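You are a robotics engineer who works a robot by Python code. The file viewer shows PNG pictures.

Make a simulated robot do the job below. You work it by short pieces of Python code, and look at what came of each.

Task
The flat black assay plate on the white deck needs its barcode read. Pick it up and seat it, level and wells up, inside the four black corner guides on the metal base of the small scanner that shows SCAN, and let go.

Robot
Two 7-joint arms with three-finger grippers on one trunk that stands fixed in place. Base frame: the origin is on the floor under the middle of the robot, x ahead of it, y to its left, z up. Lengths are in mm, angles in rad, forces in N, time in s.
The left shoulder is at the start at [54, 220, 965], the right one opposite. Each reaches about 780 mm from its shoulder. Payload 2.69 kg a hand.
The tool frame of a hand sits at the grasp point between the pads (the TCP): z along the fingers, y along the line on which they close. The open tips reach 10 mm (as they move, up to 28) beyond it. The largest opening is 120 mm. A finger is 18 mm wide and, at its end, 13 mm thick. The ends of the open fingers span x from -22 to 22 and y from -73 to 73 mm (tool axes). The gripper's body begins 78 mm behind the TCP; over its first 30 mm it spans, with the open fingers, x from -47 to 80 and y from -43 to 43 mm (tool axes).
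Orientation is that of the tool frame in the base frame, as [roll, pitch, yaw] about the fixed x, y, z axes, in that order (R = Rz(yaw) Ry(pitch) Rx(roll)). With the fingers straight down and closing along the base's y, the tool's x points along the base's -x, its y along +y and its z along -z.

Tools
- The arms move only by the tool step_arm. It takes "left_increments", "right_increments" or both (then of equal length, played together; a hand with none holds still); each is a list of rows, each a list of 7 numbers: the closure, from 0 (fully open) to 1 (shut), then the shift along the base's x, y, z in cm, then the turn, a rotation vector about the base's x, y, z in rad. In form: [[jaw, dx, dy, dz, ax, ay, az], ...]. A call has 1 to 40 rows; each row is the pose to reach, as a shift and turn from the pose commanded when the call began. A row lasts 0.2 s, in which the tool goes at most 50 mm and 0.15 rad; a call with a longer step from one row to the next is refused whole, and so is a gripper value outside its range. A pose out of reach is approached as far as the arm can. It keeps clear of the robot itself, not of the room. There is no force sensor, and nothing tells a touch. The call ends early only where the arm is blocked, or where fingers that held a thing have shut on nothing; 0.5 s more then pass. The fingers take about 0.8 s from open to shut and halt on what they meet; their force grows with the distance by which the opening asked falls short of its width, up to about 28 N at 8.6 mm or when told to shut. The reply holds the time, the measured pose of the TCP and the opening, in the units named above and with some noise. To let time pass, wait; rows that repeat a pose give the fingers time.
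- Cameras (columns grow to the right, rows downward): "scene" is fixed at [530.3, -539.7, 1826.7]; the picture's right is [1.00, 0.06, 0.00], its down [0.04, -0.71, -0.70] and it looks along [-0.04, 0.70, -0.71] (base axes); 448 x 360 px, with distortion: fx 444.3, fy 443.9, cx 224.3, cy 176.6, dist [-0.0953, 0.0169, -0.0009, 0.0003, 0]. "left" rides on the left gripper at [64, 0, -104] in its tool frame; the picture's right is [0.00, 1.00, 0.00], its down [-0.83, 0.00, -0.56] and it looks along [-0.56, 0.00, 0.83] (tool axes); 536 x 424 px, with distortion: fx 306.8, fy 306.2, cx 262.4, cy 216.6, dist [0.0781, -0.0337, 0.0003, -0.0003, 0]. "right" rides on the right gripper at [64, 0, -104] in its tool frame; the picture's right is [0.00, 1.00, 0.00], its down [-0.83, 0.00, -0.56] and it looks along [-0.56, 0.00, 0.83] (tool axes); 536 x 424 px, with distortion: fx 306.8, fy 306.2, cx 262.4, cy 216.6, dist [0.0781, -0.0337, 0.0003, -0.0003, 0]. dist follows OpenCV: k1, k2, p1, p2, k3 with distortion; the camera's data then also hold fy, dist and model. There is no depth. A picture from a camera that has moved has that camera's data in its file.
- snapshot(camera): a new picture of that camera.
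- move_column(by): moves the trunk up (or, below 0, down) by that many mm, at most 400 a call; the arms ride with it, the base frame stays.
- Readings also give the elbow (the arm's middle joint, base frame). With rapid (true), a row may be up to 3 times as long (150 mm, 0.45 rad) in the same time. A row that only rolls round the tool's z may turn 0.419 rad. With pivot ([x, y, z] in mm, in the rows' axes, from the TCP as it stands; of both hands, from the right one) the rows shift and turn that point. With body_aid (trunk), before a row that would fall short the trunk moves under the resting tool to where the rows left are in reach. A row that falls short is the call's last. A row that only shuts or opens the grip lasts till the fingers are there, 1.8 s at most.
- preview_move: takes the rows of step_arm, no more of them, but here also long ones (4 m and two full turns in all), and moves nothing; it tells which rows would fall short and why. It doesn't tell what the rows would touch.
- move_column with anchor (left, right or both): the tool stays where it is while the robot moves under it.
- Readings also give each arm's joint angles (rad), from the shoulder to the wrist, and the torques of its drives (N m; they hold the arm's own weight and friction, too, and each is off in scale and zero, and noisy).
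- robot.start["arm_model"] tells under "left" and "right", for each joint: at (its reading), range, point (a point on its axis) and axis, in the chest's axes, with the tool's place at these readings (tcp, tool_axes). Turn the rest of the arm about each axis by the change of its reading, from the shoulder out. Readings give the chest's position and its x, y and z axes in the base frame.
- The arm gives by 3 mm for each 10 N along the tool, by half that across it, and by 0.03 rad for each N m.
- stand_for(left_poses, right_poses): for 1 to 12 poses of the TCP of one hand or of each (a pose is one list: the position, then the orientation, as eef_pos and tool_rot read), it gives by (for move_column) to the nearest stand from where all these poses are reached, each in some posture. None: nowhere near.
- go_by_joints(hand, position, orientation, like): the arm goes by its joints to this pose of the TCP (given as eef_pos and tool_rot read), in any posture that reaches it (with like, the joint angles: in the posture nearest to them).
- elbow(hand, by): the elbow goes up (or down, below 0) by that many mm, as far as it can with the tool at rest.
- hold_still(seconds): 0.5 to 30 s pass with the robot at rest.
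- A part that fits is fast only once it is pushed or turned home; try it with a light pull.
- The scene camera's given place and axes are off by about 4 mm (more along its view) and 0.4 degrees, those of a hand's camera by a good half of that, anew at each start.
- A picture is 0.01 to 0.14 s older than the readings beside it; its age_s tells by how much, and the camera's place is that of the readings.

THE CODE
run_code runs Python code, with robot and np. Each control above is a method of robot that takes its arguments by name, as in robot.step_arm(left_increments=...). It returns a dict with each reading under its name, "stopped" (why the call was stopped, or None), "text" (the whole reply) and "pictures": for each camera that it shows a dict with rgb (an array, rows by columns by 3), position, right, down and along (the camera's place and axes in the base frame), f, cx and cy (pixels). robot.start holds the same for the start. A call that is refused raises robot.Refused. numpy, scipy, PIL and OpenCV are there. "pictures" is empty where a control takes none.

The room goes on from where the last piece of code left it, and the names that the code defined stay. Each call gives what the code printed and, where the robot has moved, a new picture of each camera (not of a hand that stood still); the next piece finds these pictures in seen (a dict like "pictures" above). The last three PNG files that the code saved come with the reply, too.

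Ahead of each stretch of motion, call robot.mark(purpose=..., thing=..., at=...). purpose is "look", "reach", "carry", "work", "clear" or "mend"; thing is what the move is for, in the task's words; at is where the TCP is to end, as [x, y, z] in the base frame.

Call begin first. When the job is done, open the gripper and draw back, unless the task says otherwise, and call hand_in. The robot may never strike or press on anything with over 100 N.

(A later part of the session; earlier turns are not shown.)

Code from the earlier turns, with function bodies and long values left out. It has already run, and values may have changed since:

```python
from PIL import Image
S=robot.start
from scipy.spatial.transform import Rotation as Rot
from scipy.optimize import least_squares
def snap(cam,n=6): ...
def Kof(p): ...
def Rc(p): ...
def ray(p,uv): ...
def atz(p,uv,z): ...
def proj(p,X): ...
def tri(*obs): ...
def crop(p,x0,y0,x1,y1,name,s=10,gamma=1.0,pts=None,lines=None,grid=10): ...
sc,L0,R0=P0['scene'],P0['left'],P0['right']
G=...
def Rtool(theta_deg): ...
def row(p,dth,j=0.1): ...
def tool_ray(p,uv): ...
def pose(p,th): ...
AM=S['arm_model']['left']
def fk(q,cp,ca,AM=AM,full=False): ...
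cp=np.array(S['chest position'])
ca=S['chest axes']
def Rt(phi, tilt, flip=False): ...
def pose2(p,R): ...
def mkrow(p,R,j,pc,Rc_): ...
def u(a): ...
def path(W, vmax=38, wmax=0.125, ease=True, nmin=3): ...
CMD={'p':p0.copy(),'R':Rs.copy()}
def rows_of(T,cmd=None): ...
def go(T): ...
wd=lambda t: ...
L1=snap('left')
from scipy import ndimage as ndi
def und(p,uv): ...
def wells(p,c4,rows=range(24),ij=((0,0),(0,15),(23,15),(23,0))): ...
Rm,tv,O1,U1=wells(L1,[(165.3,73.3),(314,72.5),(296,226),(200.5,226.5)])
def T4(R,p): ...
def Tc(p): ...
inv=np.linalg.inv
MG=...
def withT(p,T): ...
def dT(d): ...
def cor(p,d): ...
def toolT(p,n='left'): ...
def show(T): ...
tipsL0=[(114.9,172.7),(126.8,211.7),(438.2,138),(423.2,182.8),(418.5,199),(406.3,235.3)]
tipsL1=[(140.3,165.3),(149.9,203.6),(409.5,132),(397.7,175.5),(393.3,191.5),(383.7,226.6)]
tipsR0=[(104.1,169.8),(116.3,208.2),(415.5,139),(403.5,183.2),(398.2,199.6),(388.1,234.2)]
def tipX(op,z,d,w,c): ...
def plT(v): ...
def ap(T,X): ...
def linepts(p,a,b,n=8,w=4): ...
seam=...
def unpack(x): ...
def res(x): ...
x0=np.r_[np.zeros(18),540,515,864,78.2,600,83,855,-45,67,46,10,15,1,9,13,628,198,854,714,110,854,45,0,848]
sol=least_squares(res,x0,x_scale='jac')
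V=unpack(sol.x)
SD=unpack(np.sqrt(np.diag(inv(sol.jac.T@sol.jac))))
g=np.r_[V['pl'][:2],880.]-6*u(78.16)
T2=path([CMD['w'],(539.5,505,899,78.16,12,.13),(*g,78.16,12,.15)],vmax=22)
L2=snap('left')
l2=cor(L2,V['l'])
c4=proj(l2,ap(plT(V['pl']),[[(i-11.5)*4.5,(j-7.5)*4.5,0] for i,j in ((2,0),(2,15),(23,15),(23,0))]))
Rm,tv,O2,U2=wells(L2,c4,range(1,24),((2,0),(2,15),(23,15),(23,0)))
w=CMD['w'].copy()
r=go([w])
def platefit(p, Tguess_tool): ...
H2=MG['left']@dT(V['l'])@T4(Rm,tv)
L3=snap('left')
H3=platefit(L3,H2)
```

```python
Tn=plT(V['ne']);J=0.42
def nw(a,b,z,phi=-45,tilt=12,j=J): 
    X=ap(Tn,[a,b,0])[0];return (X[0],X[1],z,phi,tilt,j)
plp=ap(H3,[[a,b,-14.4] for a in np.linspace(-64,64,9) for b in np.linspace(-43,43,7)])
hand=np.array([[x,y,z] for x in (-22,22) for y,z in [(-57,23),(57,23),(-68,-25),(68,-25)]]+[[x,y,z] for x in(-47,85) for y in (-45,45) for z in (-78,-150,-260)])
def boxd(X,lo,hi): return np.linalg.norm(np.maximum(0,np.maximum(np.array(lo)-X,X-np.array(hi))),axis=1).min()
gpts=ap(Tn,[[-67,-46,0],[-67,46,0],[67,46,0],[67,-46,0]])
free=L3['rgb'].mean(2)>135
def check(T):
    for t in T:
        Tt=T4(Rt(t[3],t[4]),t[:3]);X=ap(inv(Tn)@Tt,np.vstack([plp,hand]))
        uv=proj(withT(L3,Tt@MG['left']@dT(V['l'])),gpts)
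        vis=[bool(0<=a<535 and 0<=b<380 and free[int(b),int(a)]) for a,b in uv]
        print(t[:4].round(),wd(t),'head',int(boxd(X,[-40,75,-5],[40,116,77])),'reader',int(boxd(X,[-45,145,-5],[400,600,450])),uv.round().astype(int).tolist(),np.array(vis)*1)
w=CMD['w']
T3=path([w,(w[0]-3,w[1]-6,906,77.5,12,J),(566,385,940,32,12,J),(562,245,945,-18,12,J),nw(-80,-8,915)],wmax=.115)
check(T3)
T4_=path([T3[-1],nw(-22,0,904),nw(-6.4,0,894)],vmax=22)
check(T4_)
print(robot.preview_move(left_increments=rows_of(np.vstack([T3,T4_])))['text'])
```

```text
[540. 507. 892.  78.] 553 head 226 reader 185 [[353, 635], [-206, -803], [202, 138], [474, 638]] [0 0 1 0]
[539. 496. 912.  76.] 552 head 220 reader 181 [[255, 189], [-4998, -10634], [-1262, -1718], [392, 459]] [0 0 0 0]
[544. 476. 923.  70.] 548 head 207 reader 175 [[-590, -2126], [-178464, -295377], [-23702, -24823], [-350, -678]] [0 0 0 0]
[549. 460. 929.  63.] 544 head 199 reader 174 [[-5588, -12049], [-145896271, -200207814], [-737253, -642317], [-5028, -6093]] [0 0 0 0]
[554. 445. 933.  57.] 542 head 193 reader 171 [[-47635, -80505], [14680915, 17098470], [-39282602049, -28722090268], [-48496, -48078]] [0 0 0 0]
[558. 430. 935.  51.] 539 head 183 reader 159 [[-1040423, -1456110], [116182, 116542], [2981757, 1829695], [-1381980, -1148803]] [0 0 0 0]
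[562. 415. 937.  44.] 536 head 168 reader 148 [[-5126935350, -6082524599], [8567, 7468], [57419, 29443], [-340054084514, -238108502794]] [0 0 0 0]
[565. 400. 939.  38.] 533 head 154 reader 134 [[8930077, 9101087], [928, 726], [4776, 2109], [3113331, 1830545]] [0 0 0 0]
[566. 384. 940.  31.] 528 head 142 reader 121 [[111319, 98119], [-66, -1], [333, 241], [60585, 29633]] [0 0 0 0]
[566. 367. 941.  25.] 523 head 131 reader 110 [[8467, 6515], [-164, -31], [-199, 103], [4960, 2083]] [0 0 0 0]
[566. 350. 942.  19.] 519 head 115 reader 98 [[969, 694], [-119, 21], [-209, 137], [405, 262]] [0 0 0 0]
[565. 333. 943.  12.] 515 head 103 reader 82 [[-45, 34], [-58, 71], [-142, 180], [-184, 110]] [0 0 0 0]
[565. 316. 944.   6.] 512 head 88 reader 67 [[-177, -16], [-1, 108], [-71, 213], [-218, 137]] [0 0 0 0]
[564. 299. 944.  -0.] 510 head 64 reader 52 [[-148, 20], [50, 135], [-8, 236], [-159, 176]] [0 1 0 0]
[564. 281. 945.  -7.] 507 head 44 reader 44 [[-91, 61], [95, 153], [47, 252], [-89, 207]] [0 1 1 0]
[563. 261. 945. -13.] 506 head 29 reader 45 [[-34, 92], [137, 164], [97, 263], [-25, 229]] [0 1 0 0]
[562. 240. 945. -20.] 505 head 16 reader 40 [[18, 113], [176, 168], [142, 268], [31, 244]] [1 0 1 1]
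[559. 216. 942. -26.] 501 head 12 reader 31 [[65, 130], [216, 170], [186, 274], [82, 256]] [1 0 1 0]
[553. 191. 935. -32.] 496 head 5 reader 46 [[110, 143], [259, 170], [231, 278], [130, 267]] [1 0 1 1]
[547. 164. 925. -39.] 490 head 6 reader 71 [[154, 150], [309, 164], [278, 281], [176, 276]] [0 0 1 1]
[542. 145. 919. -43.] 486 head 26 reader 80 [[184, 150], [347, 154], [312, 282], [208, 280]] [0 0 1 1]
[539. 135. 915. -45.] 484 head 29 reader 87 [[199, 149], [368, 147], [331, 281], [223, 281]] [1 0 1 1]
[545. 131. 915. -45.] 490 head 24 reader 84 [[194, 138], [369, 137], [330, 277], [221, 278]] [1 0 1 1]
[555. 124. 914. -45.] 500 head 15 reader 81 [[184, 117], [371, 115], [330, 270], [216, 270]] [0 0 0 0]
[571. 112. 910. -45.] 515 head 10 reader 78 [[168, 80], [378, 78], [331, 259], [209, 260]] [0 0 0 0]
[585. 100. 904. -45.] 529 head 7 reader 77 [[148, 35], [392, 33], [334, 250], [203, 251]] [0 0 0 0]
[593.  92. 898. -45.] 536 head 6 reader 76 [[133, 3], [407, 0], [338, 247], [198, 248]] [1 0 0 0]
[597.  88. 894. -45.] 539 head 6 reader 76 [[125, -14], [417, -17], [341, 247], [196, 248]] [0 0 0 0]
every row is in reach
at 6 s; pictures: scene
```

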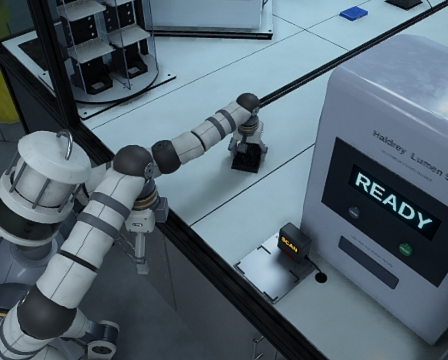

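```python
ct=withT(L3,MG['left']@dT(V['l']))
for uv,x in [((514,195),21),((58,235),8),((481,185),22),((86,227),9)]:
    o,d=ray(ct,uv);print((o+d*(x-o[0])/d[0]).round(1))
s0=cor(sc,V['s']);r0=cor(R0,V['r']);l0=cor(L0,V['l'])
for X in [atz(r0,(373,286.5),855),atz(r0,(332.5,309.5),855),atz(l0,(77,290),855),atz(l0,(98,300),855),tri((s0,(280,229.3)),(r0,(388.5,330)))[0],tri((s0,(302,247)),(r0,(343.5,352.3)))[0],tri((s0,(289,222)),(r0,(404.5,341)))[0],atz(l0,(104,315),860),atz(l0,(245,381),860)]: print(ap(inv(Tn),X).round(1))
for mid in [[(555,385,945,30,12,J),(530,250,955,-20,12,J),nw(-88,-14,922)],[(560,385,955,30,12,J),(540,250,970,-20,12,J),nw(-88,-10,930)]]:
    T3=path([w,(w[0]-3,w[1]-6,906,77.5,12,J)]+mid,wmax=.115)
    check(T3[11:])
    T4_=path([T3[-1],nw(-22,0,904),nw(-6.4,0,894)],vmax=22)
    print(robot.preview_move(left_increments=rows_of(np.vstack([T3,T4_])))['text'])
```

```text
[ 21.   61.7 -29.6]
[  8.  -61.8 -28.4]
[ 22.   55.3 -25.8]
[  9.  -54.8 -26. ]
[[-37.3  80.5  -1.8]]
[[39.4 80.  -1.8]]
[[-33.3  75.8  -1.8]]
[[-34.1 111.4  -1.8]]
[[-36.1  76.3  75.6]]
[[37.1 78.3 74. ]]
[[-37.9 111.9  74.4]]
[[-13.5 135.9   3.2]]
[[-25.  451.8   3.2]]
[548. 341. 950.  12.] 504 head 118 reader 100 [[-146, -5], [-50, 92], [-131, 189], [-214, 114]] [0 0 0 0]
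[544. 325. 952.   6.] 498 head 102 reader 88 [[-174, 13], [8, 132], [-59, 223], [-203, 153]] [0 1 0 0]
[539. 309. 953.  -0.] 492 head 84 reader 78 [[-117, 64], [60, 160], [4, 246], [-133, 194]] [0 1 1 0]
[535. 292. 954.  -7.] 487 head 71 reader 75 [[-53, 106], [105, 179], [60, 263], [-62, 224]] [0 1 1 0]
[532. 273. 955. -13.] 483 head 60 reader 78 [[4, 135], [147, 191], [109, 273], [1, 245]] [1 0 0 1]
[530. 252. 955. -19.] 481 head 49 reader 74 [[54, 152], [187, 195], [153, 279], [55, 258]] [1 0 1 1]
[530. 228. 953. -26.] 480 head 43 reader 62 [[97, 161], [225, 193], [196, 281], [103, 266]] [1 0 1 0]
[529. 200. 945. -32.] 478 head 30 reader 63 [[137, 166], [267, 188], [238, 283], [147, 273]] [1 0 1 1]
[529. 169. 935. -39.] 477 head 16 reader 84 [[175, 165], [314, 176], [284, 283], [189, 278]] [0 0 1 1]
[529. 148. 926. -43.] 477 head 35 reader 90 [[200, 159], [351, 162], [317, 281], [217, 279]] [1 0 1 1]
[529. 136. 922. -45.] 477 head 38 reader 94 [[213, 154], [373, 152], [335, 279], [232, 279]] [0 0 1 1]
every row is in reach
[556. 341. 963.  12.] 516 head 115 reader 94 [[-135, -25], [-42, 70], [-125, 170], [-213, 94]] [0 0 0 0]
[553. 325. 965.   6.] 511 head 99 reader 82 [[-163, -13], [13, 108], [-55, 204], [-197, 131]] [0 1 0 0]
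[550. 309. 967.  -0.] 507 head 79 reader 70 [[-112, 35], [61, 136], [6, 227], [-130, 172]] [0 1 1 0]
[546. 292. 968.  -7.] 503 head 64 reader 64 [[-52, 77], [105, 156], [60, 244], [-61, 203]] [0 1 1 0]
[543. 273. 970. -13.] 499 head 52 reader 67 [[3, 108], [145, 168], [107, 255], [0, 225]] [1 0 0 1]
[540. 252. 970. -19.] 497 head 41 reader 64 [[52, 128], [183, 173], [151, 262], [54, 239]] [1 0 1 1]
[538. 228. 967. -26.] 494 head 36 reader 54 [[95, 141], [221, 174], [193, 266], [101, 250]] [1 0 1 0]
[536. 201. 958. -32.] 489 head 25 reader 56 [[133, 149], [261, 172], [235, 270], [144, 259]] [1 0 0 0]
[534. 171. 945. -39.] 485 head 11 reader 80 [[170, 152], [306, 164], [279, 272], [186, 267]] [0 0 0 1]
[533. 150. 935. -43.] 483 head 31 reader 86 [[195, 149], [342, 152], [311, 272], [214, 271]] [1 0 0 0]
[532. 139. 930. -45.] 483 head 35 reader 90 [[208, 146], [363, 144], [329, 271], [228, 272]] [0 0 0 0]
every row is in reach
at 6 s; pictures: scene
```

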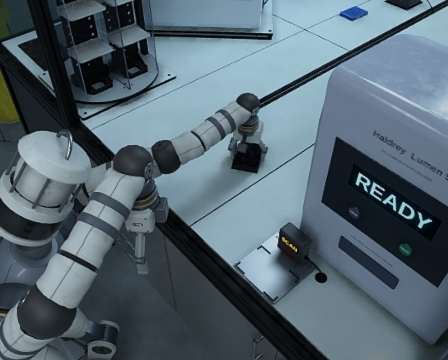

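```python
hand=np.array([[x,y,z] for x in (-22,22) for y,z in [(-55,23),(55,23),(-62,-25),(62,-25)]]+[[x,y,z] for x in(-47,85) for y in (-45,45) for z in (-78,-150,-260)])
T3=path([w,(w[0]-3,w[1]-6,906,77.5,12,J),(552,385,945,30,12,J),(524,240,955,-22,12,J),nw(-90,-22,920)],wmax=.11)
def minclear(T):
    h=[];rd=[]
    for a,b in zip(T[:-1],T[1:]):
        for s in np.linspace(0,1,6):
            t=a+(b-a)*s;X=ap(inv(Tn)@T4(Rt(t[3],t[4]),t[:3]),np.vstack([plp,hand]))
            h.append(boxd(X,[-40,75,-5],[40,116,77]));rd.append(boxd(X,[-45,135,-5],[400,600,450]))
    return min(h),min(rd)
mc=minclear(T3);print(len(T3),mc)
T4_=path([T3[-1],nw(-22,-1,904),nw(-6.4,0,894)],vmax=22)
pv=robot.preview_move(left_increments=rows_of(np.vstack([T3,T4_])))['text'];print(pv)
if min(mc)>20 and pv.startswith('every'):
    robot.mark(purpose="carry",thing="flat black assay plate",at=[float(a) for a in nw(-6.4,0,885)[:3]])
    r=go(T3)
    L4=snap('left');R4=snap('right');S4=snap('scene');H4=platefit(L4,H3)
    print(show(inv(H4)),show(toolT(L4)),CMD['w'])
    crop(L4,0,0,536,424,'a.png',3,0.6,grid=20,pts=proj(cor(L4,V['l']),gpts))
    crop(R4,220,110,480,370,'b.png',5,0.7,grid=20)
```

```text
23 (np.float64(21.67862797799918), np.float64(59.31265802617156))
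every row is in reach
stopped in row 7 (left hand): the held thing left the tool; the commanded pose is now the measured one time: 9.4
left_eef_pos: [548.1, 435.0, 937.9]
left_tool_rot: [3.14, 0.212, -2.242]
left_grip_width: 70.1
left_joint angles: [2.817, 0.571, 0.487, 0.864, -0.894, -1.466, 0.855]
left_joint torques: [15.41, -4.58, 2.93, -3.97, -0.27, 0.22, -0.09]
left_elbow: [250.8, 363.3, 1122.1]
right_eef_pos: [343.3, -4.0, 1085.3]
right_tool_rot: [-3.14, -0.001, 3.141]
right_grip_width: 120.0
right_joint angles: [2.96, 0.115, 1.489, 1.183, -0.712, -1.913, 1.187]
right_joint torques: [10.77, 3.94, 3.55, -3.93, 0.04, 0.07, -0.04]
right_elbow: [234.0, -227.1, 1195.3]
left joints allow a turn about the tool's z of: [3.84, -2.269]
trunk travel left (down, up): [-337.0, 101.0]
chest position: [36.4, 0.7, 974.3]
chest axes: [[0.889, 0.0, -0.4579], [0.0, 1.0, 0.0], [0.4579, 0.0, 0.889]]
stopped in row 7 (left hand): the held thing left the tool; the commanded pose is now the measured one
Traceback (most recent call last):
  File "code18", line 17, in <module>
    L4=snap('left');R4=snap('right');S4=snap('scene');H4=platefit(L4,H3)
                                                         ~~~~~~~~^^^^^^^
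  File "code15", line 8, in platefit
    Rm,tv,O,U=wells(p,c4,range(1,24),ij);return M@T4(Rm,tv)
              ~~~~~^^^^^^^^^^^^^^^^^^^^^
  File "code11", line 22, in wells
    ok,rv,tv=cv2.solvePnP(O,U,K,D,rv,tv,True)
             ~~~~~~~~~~~~^^^^^^^^^^^^^^^^^^^^
cv2.error: OpenCV(4.12.0) /io/opencv/modules/calib3d/src/solvepnp.cpp:835: error: (-215:Assertion failed) ( (npoints >= 4) || (npoints == 3 && flags == SOLVEPNP_ITERATIVE && useExtrinsicGuess) || (npoints >= 3 && flags == SOLVEPNP_SQPNP) ) && npoints == std::max(ipoints.checkVector(2, CV_32F), ipoints.checkVector(2, CV_64F)) in function 'solvePnPGeneric'
at 9 s; pictures: scene, left
```

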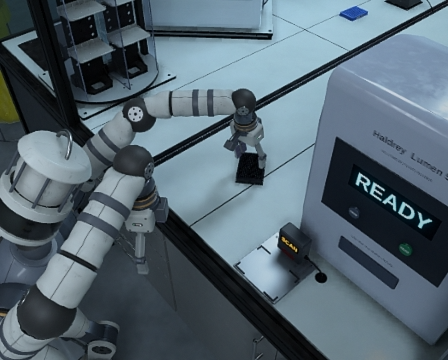

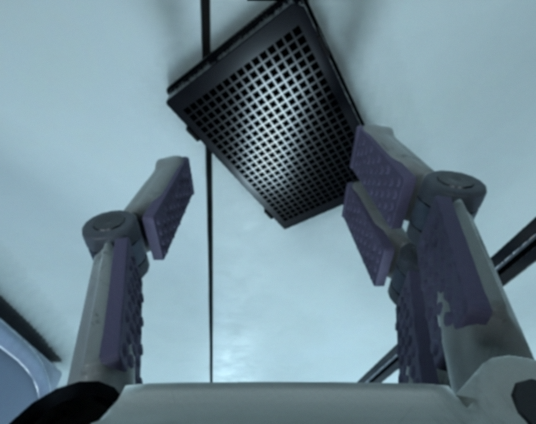

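```python
print(T3[:8].round(1))
crop(L4,150,0,400,240,'a.png',5,0.6,grid=20)
crop(L3,50,110,240,310,'t1.png',4,.6,grid=20);crop(L3,330,110,520,310,'t2.png',4,.6,grid=20)
crop(L4,50,110,240,310,'t3.png',4,.6,grid=20);crop(L4,330,110,520,310,'t4.png',4,.6,grid=20)
im=Image.new('RGB',(1520,1600))
for i in range(4): im.paste(Image.open(f't{i+1}.png'),(760*(i%2),800*(i//2)))
crop(L4,150,0,400,240,'a.png',5,0.6,grid=20)
im.save('b.png')
crop(S4,200,80,300,200,'c.png',9,.6)
print(show(toolT(L4)))
```

```text
[[539.7 507.  891.9  78.   12.    0.4]
 [538.4 496.3 912.5  76.2  12.    0.4]
 [540.6 477.4 924.6  70.1  12.    0.4]
 [542.9 462.5 930.7  64.1  12.    0.4]
 [545.2 448.8 934.8  58.   12.    0.4]
 [547.3 435.5 937.8  52.   12.    0.4]
 [549.2 422.3 940.2  45.9  12.    0.4]
 [550.7 408.8 942.1  39.8  12.    0.4]]
(array([548. , 435.3, 937.2]), array([ 179.9 ,   12.02, -128.36]))
at 9 s; pictures: a.png, b.png, c.png
```

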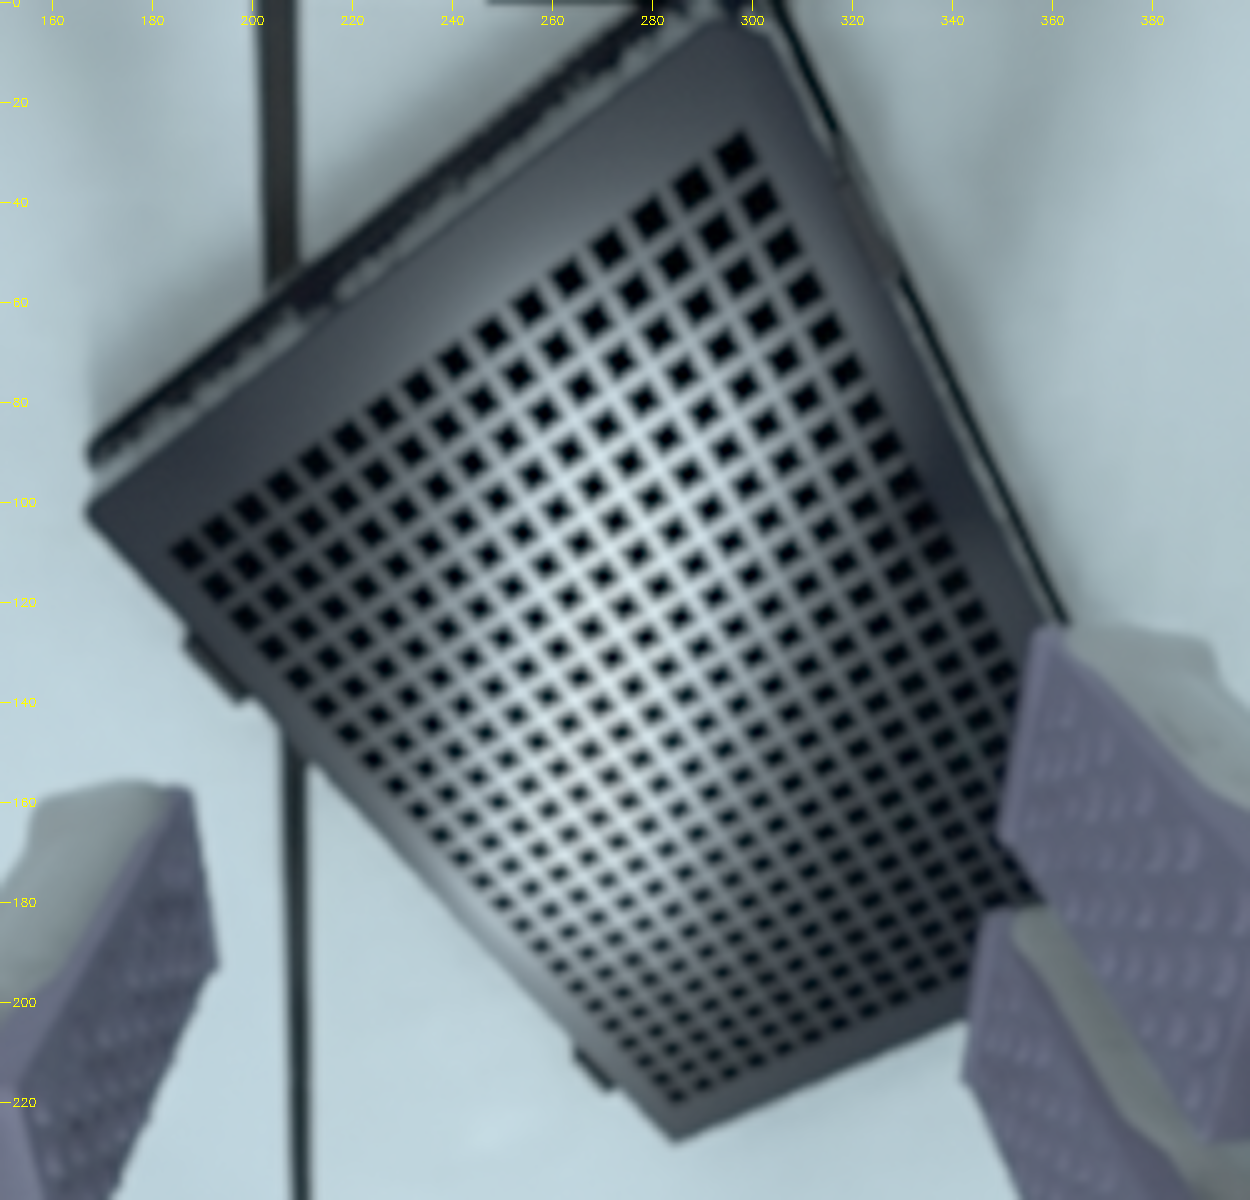

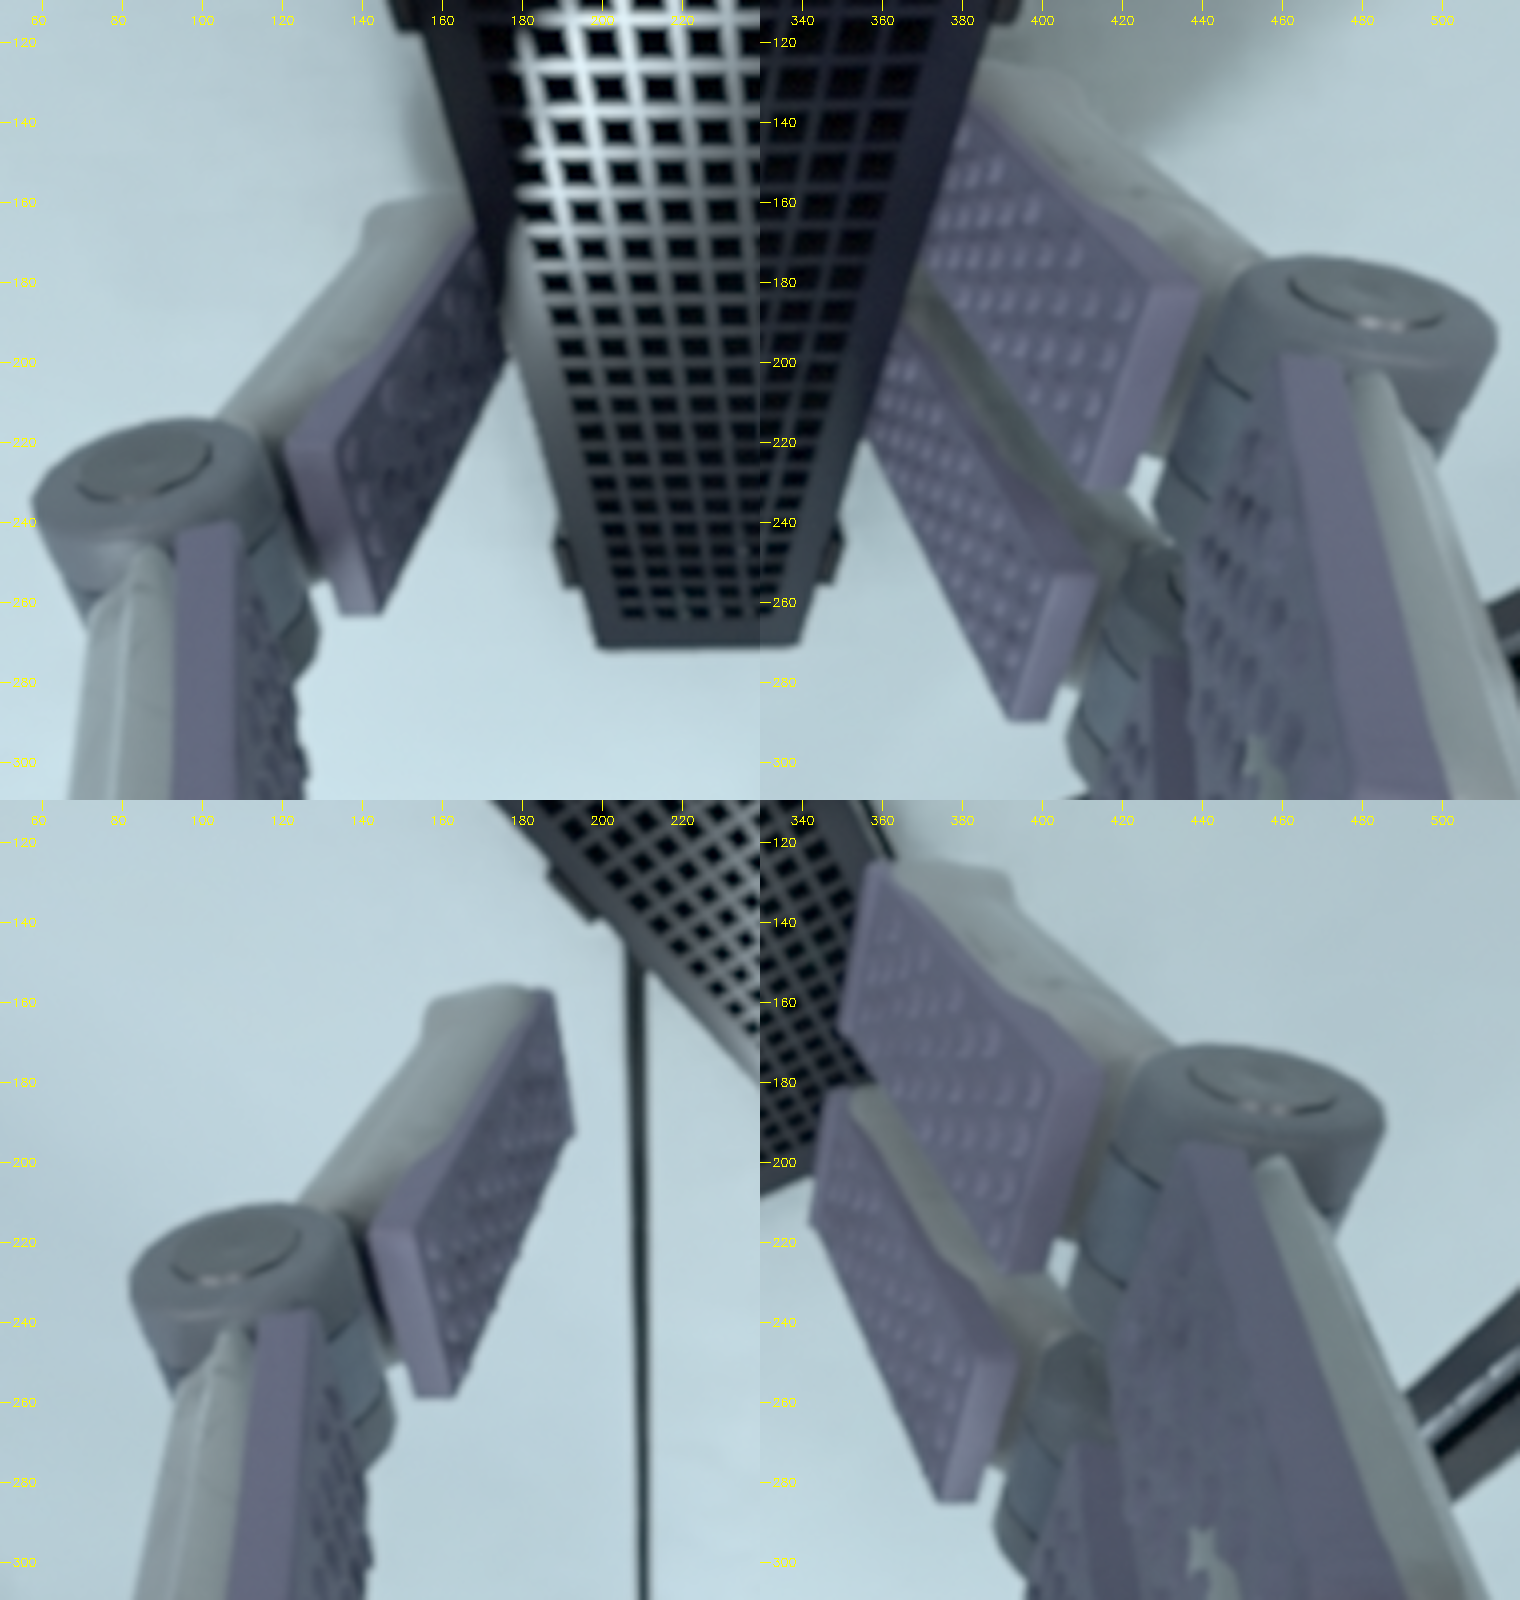

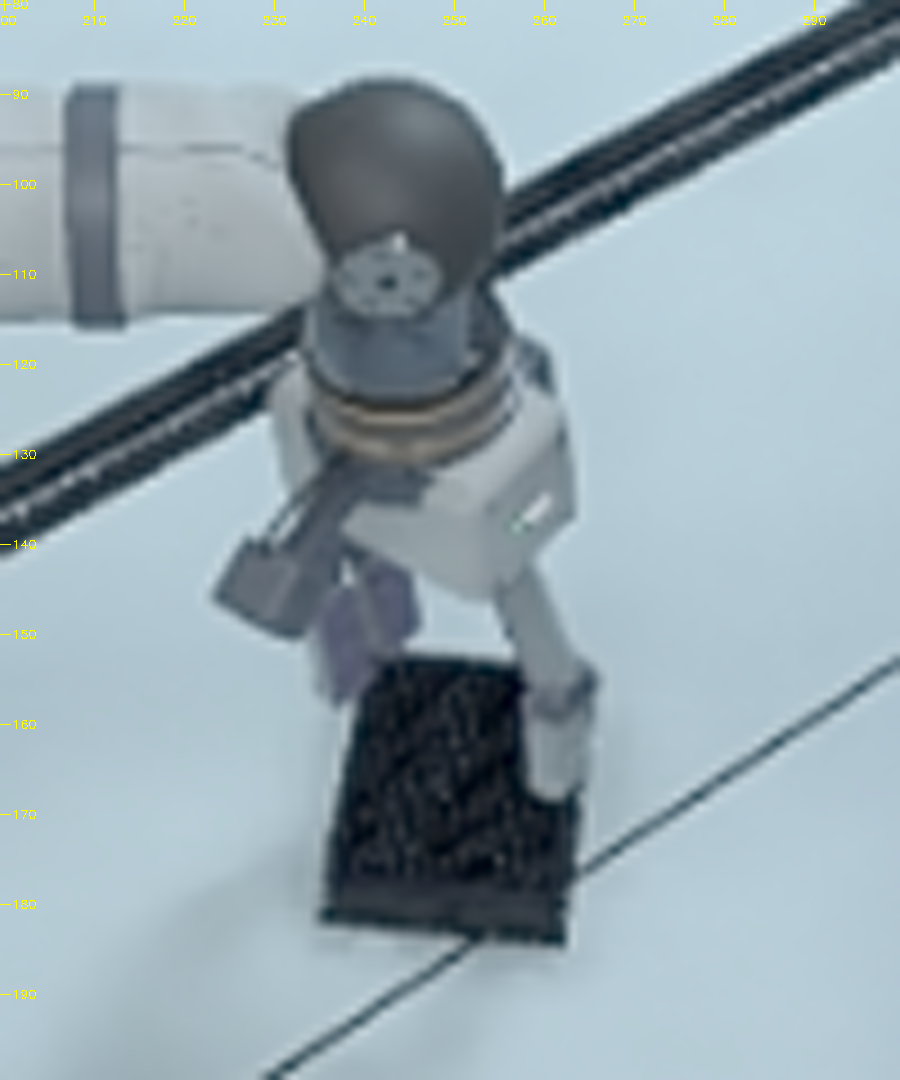

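```python
l4=cor(L4,V['l'])
Rm,tv,O4,U4=wells(L4,[(186.3,109.8),(296.5,29.8),(285,218.6),(333.3,102.5)],ij=((0,0),(0,15),(23,0),(9,15)))
P4=Tc(l4)@T4(Rm,tv);print('plate',show(P4))
tipsL4=[(187.5,157),(193.4,193),(356.5,125),(348.7,166.8),(346,181.7),(341.5,215.5)]
f=least_squares(lambda x:(proj(ct,tipX(x[1],x[0],V['d'],V['w'],V['c']))-tipsL4).ravel(),[25,70]);print('reach, opening',f.x,f.fun.round(1))
def atx(uv,x):o,d=ray(ct,uv);return (o+d*(x-o[0])/d[0]).round(1)
print('L3 pad roots',atx((145,263.3),-9.2),atx((133,219.5),9.2),atx((391.5,289.5),-22.2),atx((427,181.5),22.2),'pins',atx((86,224.5),9.2),atx((480.5,182.5),22.2),'outer tip',atx((141.5,162),9.2),atx((411,129),22.2))
print('L4 pad roots',atx((162.7,259),-9.2),atx((153.3,216),9.2),atx((374,285),-22.2),atx((404,178),22.2),'pins',atx((108.5,221),9.2),atx((455,179.5),22.2),'outer tip',atx((157,159.5),9.2),atx((391,128),22.2))
pl4=dict(L4);pl4.update(position=-Rm.T@tv,right=Rm[0],down=Rm[1],along=Rm[2]);print(pl4['position'])
for z in [-10.4,-12,-14.4]: print(z,[atz(pl4,uv,z).round(1) for uv in [(307.5,0),(330.5,53),(363,123),(167,87),(277,0)]])
```

```text
n 358 rms 0.12
plate (array([552.2, 461.5, 864.5]), array([-0.01,  0.43, 85.02]))
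reach, opening [25.70594109 69.59376197] [ 0.7 -0.5  0.6  0.2  0.1  0.1  0.7 -0.2  0.8  0.4 -0.3 -0.2]
L3 pad roots [ -9.2 -43.  -22.1] [  9.2 -42.5 -22.5] [-22.2  43.  -22.3] [ 22.2  42.2 -23.9] pins [  9.2 -55.2 -25. ] [ 22.2  55.6 -24.8] outer tip [  9.2 -53.6  19.9] [22.2 54.8 19.7]
L4 pad roots [ -9.2 -37.7 -20. ] [  9.2 -37.  -20.7] [-22.2  37.5 -20.2] [ 22.2  36.9 -21.6] pins [  9.2 -49.5 -23.2] [ 22.2  50.  -22.9] outer tip [  9.2 -47.9  22.5] [22.2 47.7 21.4]
[-97.78125712  44.75895598 157.07574747]
-10.4 [array([-56.3,  42.6, -10.4]), array([-30.5,  42.2, -10.4]), array([ 15.8,  42.1, -10.4]), array([-64.2, -38.4, -10.4]), array([-64. ,  31.3, -10.4])]
-12 [array([-55.9,  42.6, -12. ]), array([-29.9,  42.1, -12. ]), array([ 16.8,  42.1, -12. ]), array([-63.9, -39.2, -12. ]), array([-63.6,  31.2, -12. ])]
-14.4 [array([-55.3,  42.6, -14.4]), array([-28.9,  42.1, -14.4]), array([ 18.5,  42.1, -14.4]), array([-63.4, -40.4, -14.4]), array([-63.2,  31. , -14.4])]
at 9 s; pictures: none, as the robot has not moved
```

```python
RNG=np.array(AM['range'])
def ik(p,R,q0,fix=None,wq=0.5):
    def f(q):
        a,B=fk(q,cp,ca);e=np.r_[a-p,300*Rot.from_matrix(B@R.T).as_rotvec(),wq*(q-q0)]
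        if fix: e=np.r_[e,200*(q[fix[0]]-fix[1])]
        return e
    s=least_squares(f,np.clip(q0,RNG[:,0]+1e-3,RNG[:,1]-1e-3),bounds=(RNG[:,0],RNG[:,1]));return s.x,np.linalg.norm(s.fun[:6])
qa=np.array([2.323,0.18,-1.541,0.585,1.239,-1.58,0.574]);qb=np.array(r['left_joint angles'])
QA=[];q=qa
for t in T3:
    q,e=ik(t[:3],Rt(t[3],t[4]),q);QA.append(q)
    if len(QA)<9:print('A',q.round(2),round(e,1))
QB=[]
for t in T3[:6]:
    q,e=ik(t[:3],Rt(t[3],t[4]),qb);QB.append(q);print('B',q.round(2),round(e,1))
for k in [0,1,2,3]:
    print('row',k+1,'->',k+2)
    for s in np.linspace(0,1,7):
        a,B=fk(QA[k]+(QB[k+1]-QA[k])*s,cp,ca);Tt=T4(B,a)
        print('  ',show(Tt@H3),'lowest',ap(Tt,plp)[:,2].min().round())
q=qb
for t in np.vstack([T3[6:],T4_]):
    q,e=ik(t[:3],Rt(t[3],t[4]),q);print('B',t[:4].round(),q.round(2),round(e,1),fk(q,cp,ca,full=True)[2][3].round())
```

```text
A [ 2.34  0.18 -1.55  0.57  1.23 -1.6   0.57] 0.0
A [ 2.38  0.15 -1.56  0.59  1.22 -1.63  0.54] 0.0
A [ 2.41  0.08 -1.56  0.68  1.22 -1.63  0.42] 0.0
A [ 2.43  0.02 -1.55  0.75  1.22 -1.62  0.3 ] 0.0
A [ 2.44 -0.02 -1.53  0.81  1.22 -1.62  0.19] 0.0
A [ 2.45 -0.06 -1.52  0.85  1.23 -1.61  0.08] 0.0
A [ 2.47 -0.1  -1.51  0.9   1.23 -1.6  -0.02] 0.0
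A [ 2.48 -0.14 -1.49  0.94  1.24 -1.6  -0.13] 0.0
B [ 2.62  0.59  0.44  0.57 -0.86 -1.5   1.08] 0.0
B [ 2.66  0.57  0.44  0.59 -0.87 -1.53  1.07] 0.0
B [ 2.73  0.57  0.44  0.68 -0.87 -1.52  1.03] 0.0
B [ 2.76  0.57  0.45  0.75 -0.88 -1.5   0.98] 0.0
B [ 2.79  0.57  0.47  0.81 -0.89 -1.49  0.92] 0.0
B [ 2.82  0.57  0.49  0.85 -0.89 -1.47  0.85] 0.0
row 1 -> 2
   (array([541.2, 513.3, 876.9]), array([-0.24, -0.27, 77.98])) lowest 862.0
   (array([508.4, 519.8, 848. ]), array([ 4.71,  4.79, 83.23])) lowest 825.0
   (array([488.6, 515.6, 828.8]), array([ 9.03,  8.09, 85.21])) lowest 799.0
   (array([483.4, 507.6, 822.1]), array([11.29,  9.4 , 84.29])) lowest 789.0
   (array([492.6, 500.8, 829.8]), array([10.6 ,  8.5 , 81.38])) lowest 798.0
   (array([513.5, 498.4, 854.1]), array([ 6.7 ,  5.19, 78.03])) lowest 829.0
   (array([540.1, 502.5, 897.5]), array([-0.24, -0.27, 76.2 ])) lowest 883.0
row 2 -> 3
   (array([540.1, 502.5, 897.5]), array([-0.24, -0.27, 76.2 ])) lowest 883.0
   (array([505.7, 512.4, 866.4]), array([ 4.57,  5.24, 81.91])) lowest 843.0
   (array([484.1, 509.1, 843.9]), array([ 9.1 ,  9.03, 83.97])) lowest 813.0
   (array([477.9, 499.9, 834. ]), array([11.65, 10.75, 82.58])) lowest 800.0
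   (array([487.8, 490.6, 839.3]), array([11.08, 10.  , 78.59])) lowest 806.0
   (array([511.4, 484.3, 863.1]), array([ 7.06,  6.32, 73.67])) lowest 837.0
   (array([542.9, 483.4, 909.6]), array([-0.24, -0.27, 70.14])) lowest 895.0
row 3 -> 4
   (array([542.9, 483.4, 909.6]), array([-0.24, -0.27, 70.14])) lowest 895.0
   (array([505. , 495.2, 872.2]), array([ 5.05,  6.53, 76.4 ])) lowest 847.0
   (array([481.2, 492. , 845.9]), array([10.04, 11.15, 78.64])) lowest 812.0
   (array([474.4, 482.8, 834.2]), array([12.78, 13.17, 77.08])) lowest 797.0
   (array([485.4, 473.6, 839.4]), array([12.03, 12.16, 72.67])) lowest 803.0
   (array([511.7, 467.9, 865.1]), array([ 7.58,  7.63, 67.44])) lowest 837.0
   (array([545.8, 468.3, 915.7]), array([-0.24, -0.27, 64.08])) lowest 901.0
row 4 -> 5
   (array([545.8, 468.3, 915.7]), array([-0.24, -0.27, 64.08])) lowest 901.0
   (array([505.3, 481.4, 873.9]), array([ 5.1 ,  7.73, 70.8 ])) lowest 847.0
   (array([479.5, 478.2, 845.1]), array([10.29, 13.18, 73.23])) lowest 809.0
   (array([472. , 468.6, 832.5]), array([13.12, 15.55, 71.54])) lowest 792.0
   (array([483.8, 459.1, 838. ]), array([12.28, 14.3 , 66.79])) lowest 800.0
   (array([512.2, 453.4, 865.3]), array([ 7.68,  8.94, 61.27])) lowest 836.0
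   (array([548.7, 454.2, 919.8]), array([-0.24, -0.27, 58.03])) lowest 905.0
B [549. 422. 940.  46.] [ 2.83  0.57  0.51  0.9  -0.9  -1.46  0.79] 0.0 [ 250.  365. 1126.]
B [551. 409. 942.  40.] [ 2.85  0.58  0.53  0.94 -0.9  -1.45  0.72] 0.0 [ 247.  365. 1129.]
B [552. 395. 944.  34.] [ 2.86  0.58  0.55  0.98 -0.9  -1.43  0.66] 0.0 [ 245.  365. 1131.]
B [552. 379. 946.  28.] [ 2.87  0.58  0.58  1.02 -0.9  -1.42  0.59] 0.0 [ 242.  365. 1134.]
B [550. 364. 948.  22.] [ 2.89  0.59  0.6   1.07 -0.91 -1.41  0.53] 0.0 [ 239.  366. 1137.]
B [547. 348. 949.  16.] [ 2.9   0.59  0.63  1.12 -0.91 -1.41  0.47] 0.0 [ 236.  367. 1139.]
B [543. 333. 951.  10.] [ 2.92  0.6   0.65  1.16 -0.91 -1.4   0.41] 0.0 [ 232.  369. 1142.]
B [539. 317. 952.   3.] [ 2.93  0.61  0.68  1.21 -0.91 -1.39  0.35] 0.0 [ 230.  370. 1143.]
B [534. 301. 953.  -3.] [ 2.94  0.61  0.71  1.25 -0.9  -1.39  0.29] 0.0 [ 228.  370. 1145.]
B [530. 284. 954.  -9.] [ 2.94  0.61  0.74  1.29 -0.9  -1.39  0.23] 0.0 [ 227.  370. 1146.]
B [526. 265. 955. -15.] [ 2.94  0.6   0.77  1.31 -0.89 -1.38  0.17] 0.0 [ 228.  367. 1147.]
B [524. 244. 955. -21.] [ 2.92  0.58  0.8   1.33 -0.88 -1.38  0.11] 0.0 [ 232.  362. 1147.]
B [523. 221. 953. -27.] [ 2.9   0.56  0.84  1.34 -0.87 -1.37  0.05] 0.0 [ 238.  355. 1147.]
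B [523. 194. 945. -33.] [ 2.87  0.52  0.87  1.35 -0.86 -1.35 -0.01] 0.0 [ 246.  346. 1145.]
B [522. 164. 934. -39.] [ 2.83  0.48  0.91  1.36 -0.85 -1.32 -0.05] 0.0 [ 256.  334. 1142.]
B [522. 143. 925. -43.] [ 2.8   0.45  0.93  1.36 -0.85 -1.3  -0.08] 0.0 [ 264.  324. 1139.]
B [522. 132. 920. -45.] [ 2.79  0.43  0.94  1.36 -0.85 -1.29 -0.1 ] 0.0 [ 268.  319. 1138.]
B [528. 130. 920. -45.] [ 2.77  0.41  0.95  1.33 -0.84 -1.29 -0.11] 0.0 [ 272.  314. 1136.]
B [539. 125. 919. -45.] [ 2.74  0.37  0.95  1.25 -0.84 -1.31 -0.14] 0.0 [ 279.  304. 1131.]
B [555. 117. 915. -45.] [ 2.69  0.32  0.96  1.14 -0.83 -1.33 -0.17] 0.0 [ 291.  287. 1123.]
B [571. 108. 910. -45.] [ 2.64  0.26  0.97  1.02 -0.82 -1.35 -0.21] 0.0 [ 301.  270. 1113.]
B [585.  99. 904. -45.] [ 2.59  0.19  0.97  0.9  -0.82 -1.37 -0.25] 0.0 [ 311.  251. 1101.]
B [593.  92. 898. -45.] [ 2.55  0.15  0.98  0.82 -0.82 -1.38 -0.27] 0.0 [ 317.  239. 1092.]
B [597.  88. 894. -45.] [ 2.53  0.13  0.98  0.78 -0.82 -1.38 -0.28] 0.0 [ 320.  233. 1087.]
at 9 s; pictures: none, as the robot has not moved
```

```python
CMD['p']=np.array(r['left_eef_pos']);CMD['R']=Rot.from_euler('xyz',r['left_tool_rot']).as_matrix();CMD['w']=np.r_[CMD['p'],np.degrees(r['left_tool_rot'][2])+180,12.1,.3]
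ph=85.0;g=np.r_[P4[:2,3],879.3]-5*u(ph)
T5=path([CMD['w'],(551,449,906,ph,9,.13),(*g,ph,8,.15)],vmax=18,wmax=.11)
print(T5.round(2),[wd(t) for t in T5])
pv=robot.preview_move(left_increments=rows_of(T5))['text'];print(pv)
if pv.startswith('every'):
    robot.mark(purpose="mend",thing="flat black assay plate",at=[float(a) for a in g])
    r=go(T5)
    L5=snap('left');H5=platefit(L5,inv(toolT(L5))@P4)
    print('tool',show(toolT(L5)),'plate',show(toolT(L5)@H5),'tool in plate',show(inv(H5)))
```

```text
[[548.2  435.13 937.86  53.44  12.01   0.29]
 [548.39 435.49 937.5   57.23  11.83   0.27]
 [548.71 436.31 936.21  62.92  11.53   0.23]
 [549.06 437.56 933.83  68.6   11.19   0.2 ]
 [549.46 439.37 929.95  74.28  10.77   0.18]
 [549.96 442.16 923.48  79.94  10.21   0.15]
 [550.76 447.32 910.47  84.71   9.29   0.13]
 [551.37 452.28 895.01  85.     8.53   0.14]
 [551.63 455.08 884.53  85.     8.17   0.14]
 [551.75 456.48 879.3   85.     8.     0.15]] [534, 536, 540, 544, 547, 551, 554, 553, 552, 552]
every row is in reach
None time: 11.6
left_eef_pos: [550.8, 456.6, 879.1]
left_tool_rot: [3.138, 0.14, -1.657]
left_grip_width: 101.9
left_joint angles: [2.588, 0.513, 0.414, 0.595, -0.749, -1.522, 1.278]
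left_joint torques: [16.93, -3.29, 1.14, -4.15, -0.38, 0.07, -0.04]
left_elbow: [289.3, 351.0, 1077.6]
right_eef_pos: [343.4, -4.1, 1085.4]
right_tool_rot: [-3.14, 0.001, 3.141]
right_grip_width: 120.0
right_joint angles: [2.96, 0.115, 1.489, 1.183, -0.712, -1.911, 1.187]
right_joint torques: [10.34, 2.9, 3.55, -4.33, 0.06, 0.01, -0.07]
right_elbow: [234.0, -227.1, 1195.3]
left joints allow a turn about the tool's z of: [4.363, -1.745]
trunk travel left (down, up): [-337.0, 101.0]
chest position: [36.5, 0.7, 974.3]
chest axes: [[0.889, 0.0, -0.4579], [0.0, 1.0, 0.0], [0.4579, 0.0, 0.889]]
n 344 rms 0.2
tool (array([551.2, 455.2, 876.3]), array([179.89,   7.78, -94.88])) plate (array([552.2, 465.4, 861.9]), array([-0.31,  0.07, 85.14])) tool in plate (array([-10.3,   0. ,  14.4]), array([179.57,   7.85, 179.94]))
at 12 s; pictures: scene, left
```

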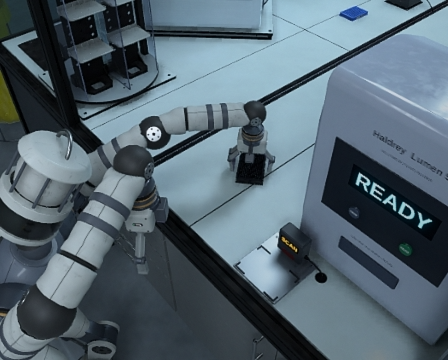

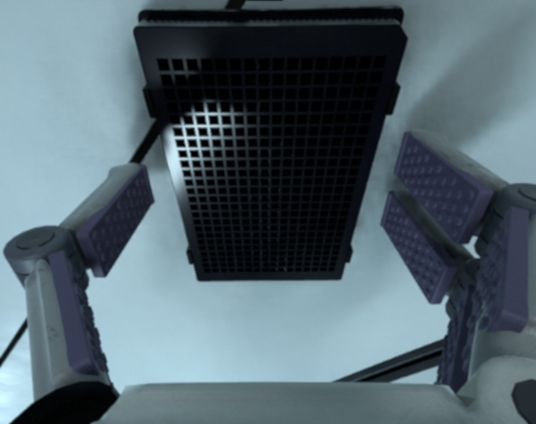

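```python
outl=np.array([[-61.9,-40.3,0],[-61.9,40.3,0],[60.3,40.3,0],[60.3,-40.3,0],[-61.9,-40.3,0]])
def dens(L,n=12): return np.vstack([np.linspace(a,b,n) for a,b in zip(L[:-1],L[1:])])
crop(L5,100,0,440,300,'a.png',4,.5,grid=20,lines=[proj(ct,ap(H5,dens(outl)))])
H5b=platefit(L5,H5@T4(np.eye(3),[-4.5,0,0]));print(show(inv(H5b)))
crop(L5,100,0,440,300,'b.png',4,.5,grid=20,lines=[proj(ct,ap(H5b,dens(outl)))])
print(ap(inv(H5b),tipX(82,23.7,.6,9.2,13)).round(1))
```

```text
n 358 rms 0.2
(array([-5.8,  0. , 14.4]), array([179.58,   7.84, 179.93]))
[[-11.7 -41.4 -10.6]
 [  6.6 -41.4  -8.1]
 [-24.5  41.8 -11.8]
 [ -6.3  41.8  -9.3]
 [  1.2  41.8  -8.2]
 [ 19.5  41.8  -5.7]]
at 12 s; pictures: a.png, b.png
```

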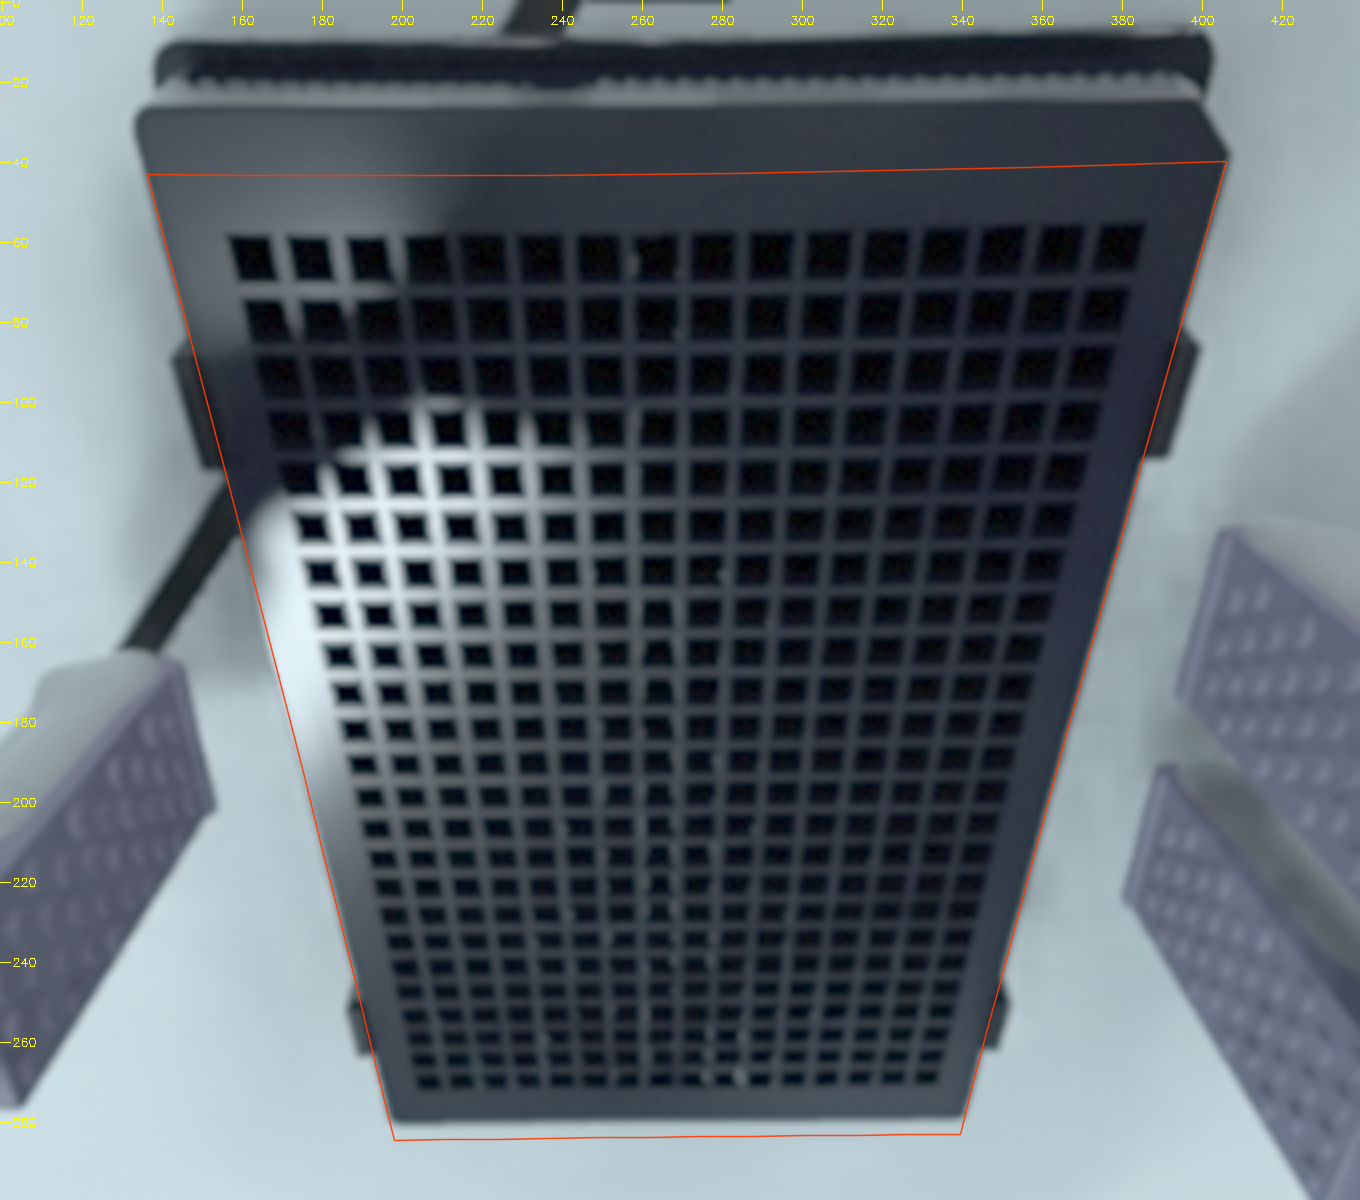

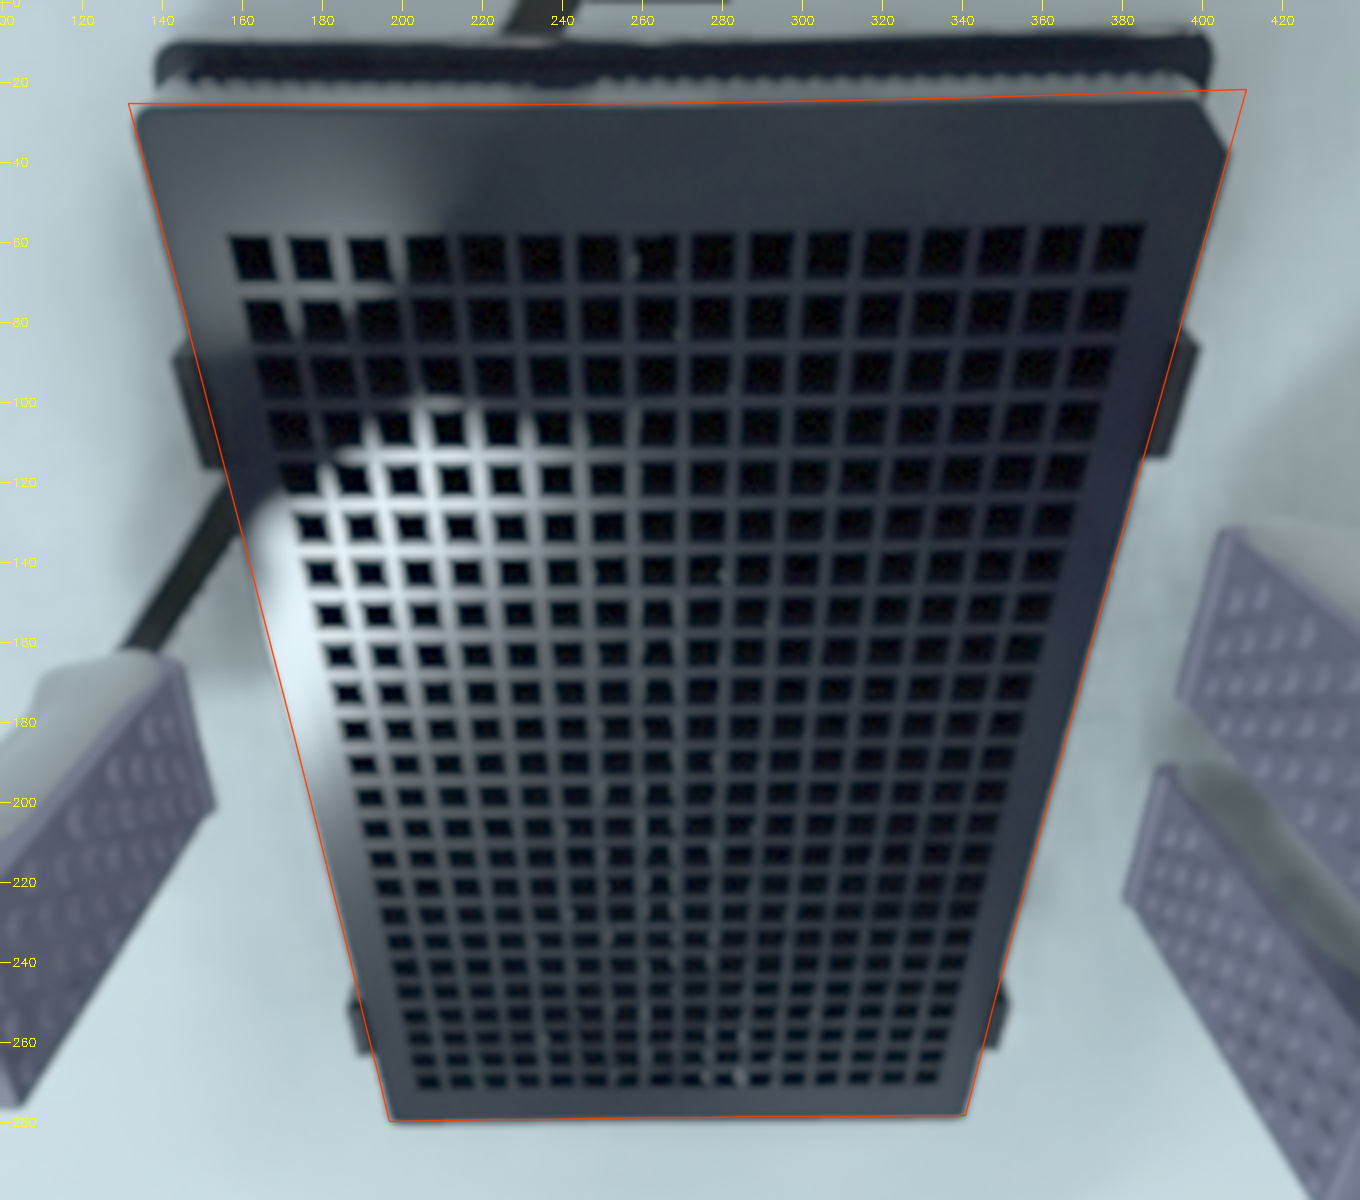

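```python
Mc=MG['left']@dT(V['l'])
Rm1,tv1,_,_=wells(L1,[(165.3,73.3),(314,72.5),(296,226),(200.5,226.5)])
c1=withT(L1,inv(T4(Rm1,tv1)));c2=withT(L2,inv(H2)@Mc)
def edge(p,y,xa,xb):
    g_=p['rgb'][y-1:y+2].mean((0,2));xs=np.arange(xa,xb);d=np.gradient(g_)[xa:xb];out=[]
    for sgn in (-1,1):
        i=np.argmax(sgn*d);k=np.arange(max(i-2,0),min(i+3,len(d)));out.append(((xs[k]*d[k]).sum()/d[k].sum(),y))
    return out
e1=np.array([edge(L1,y,int(86-.195*y)-13,int(86-.195*y)+13) for y in range(10,200,15)])
e2=np.array([edge(L2,y,max(0,int(37-.105*y)-16),int(37-.105*y)+16) for y in range(10,200,15)])
for z in [-10,-12,-13,-14,-15,-16,-18]:
    o=[]
    for k in (0,1):
        A=np.array([atz(c1,a,z) for a in e1[:,k]]);B=np.array([atz(c2,a,z) for a in e2[:,k]])
        o.append(np.polyval(np.polyfit(A[:,0],A[:,1],1),-20)-np.polyval(np.polyfit(B[:,0],B[:,1],1),-20))
    print(z,np.round(o,2))
```

```text
n 369 rms 0.17
-10 [-0.79 -0.92]
-12 [-0.51 -0.67]
-13 [-0.38 -0.55]
-14 [-0.24 -0.42]
-15 [-0.1 -0.3]
-16 [ 0.03 -0.18]
-18 [0.31 0.07]
at 12 s; pictures: none, as the robot has not moved
```

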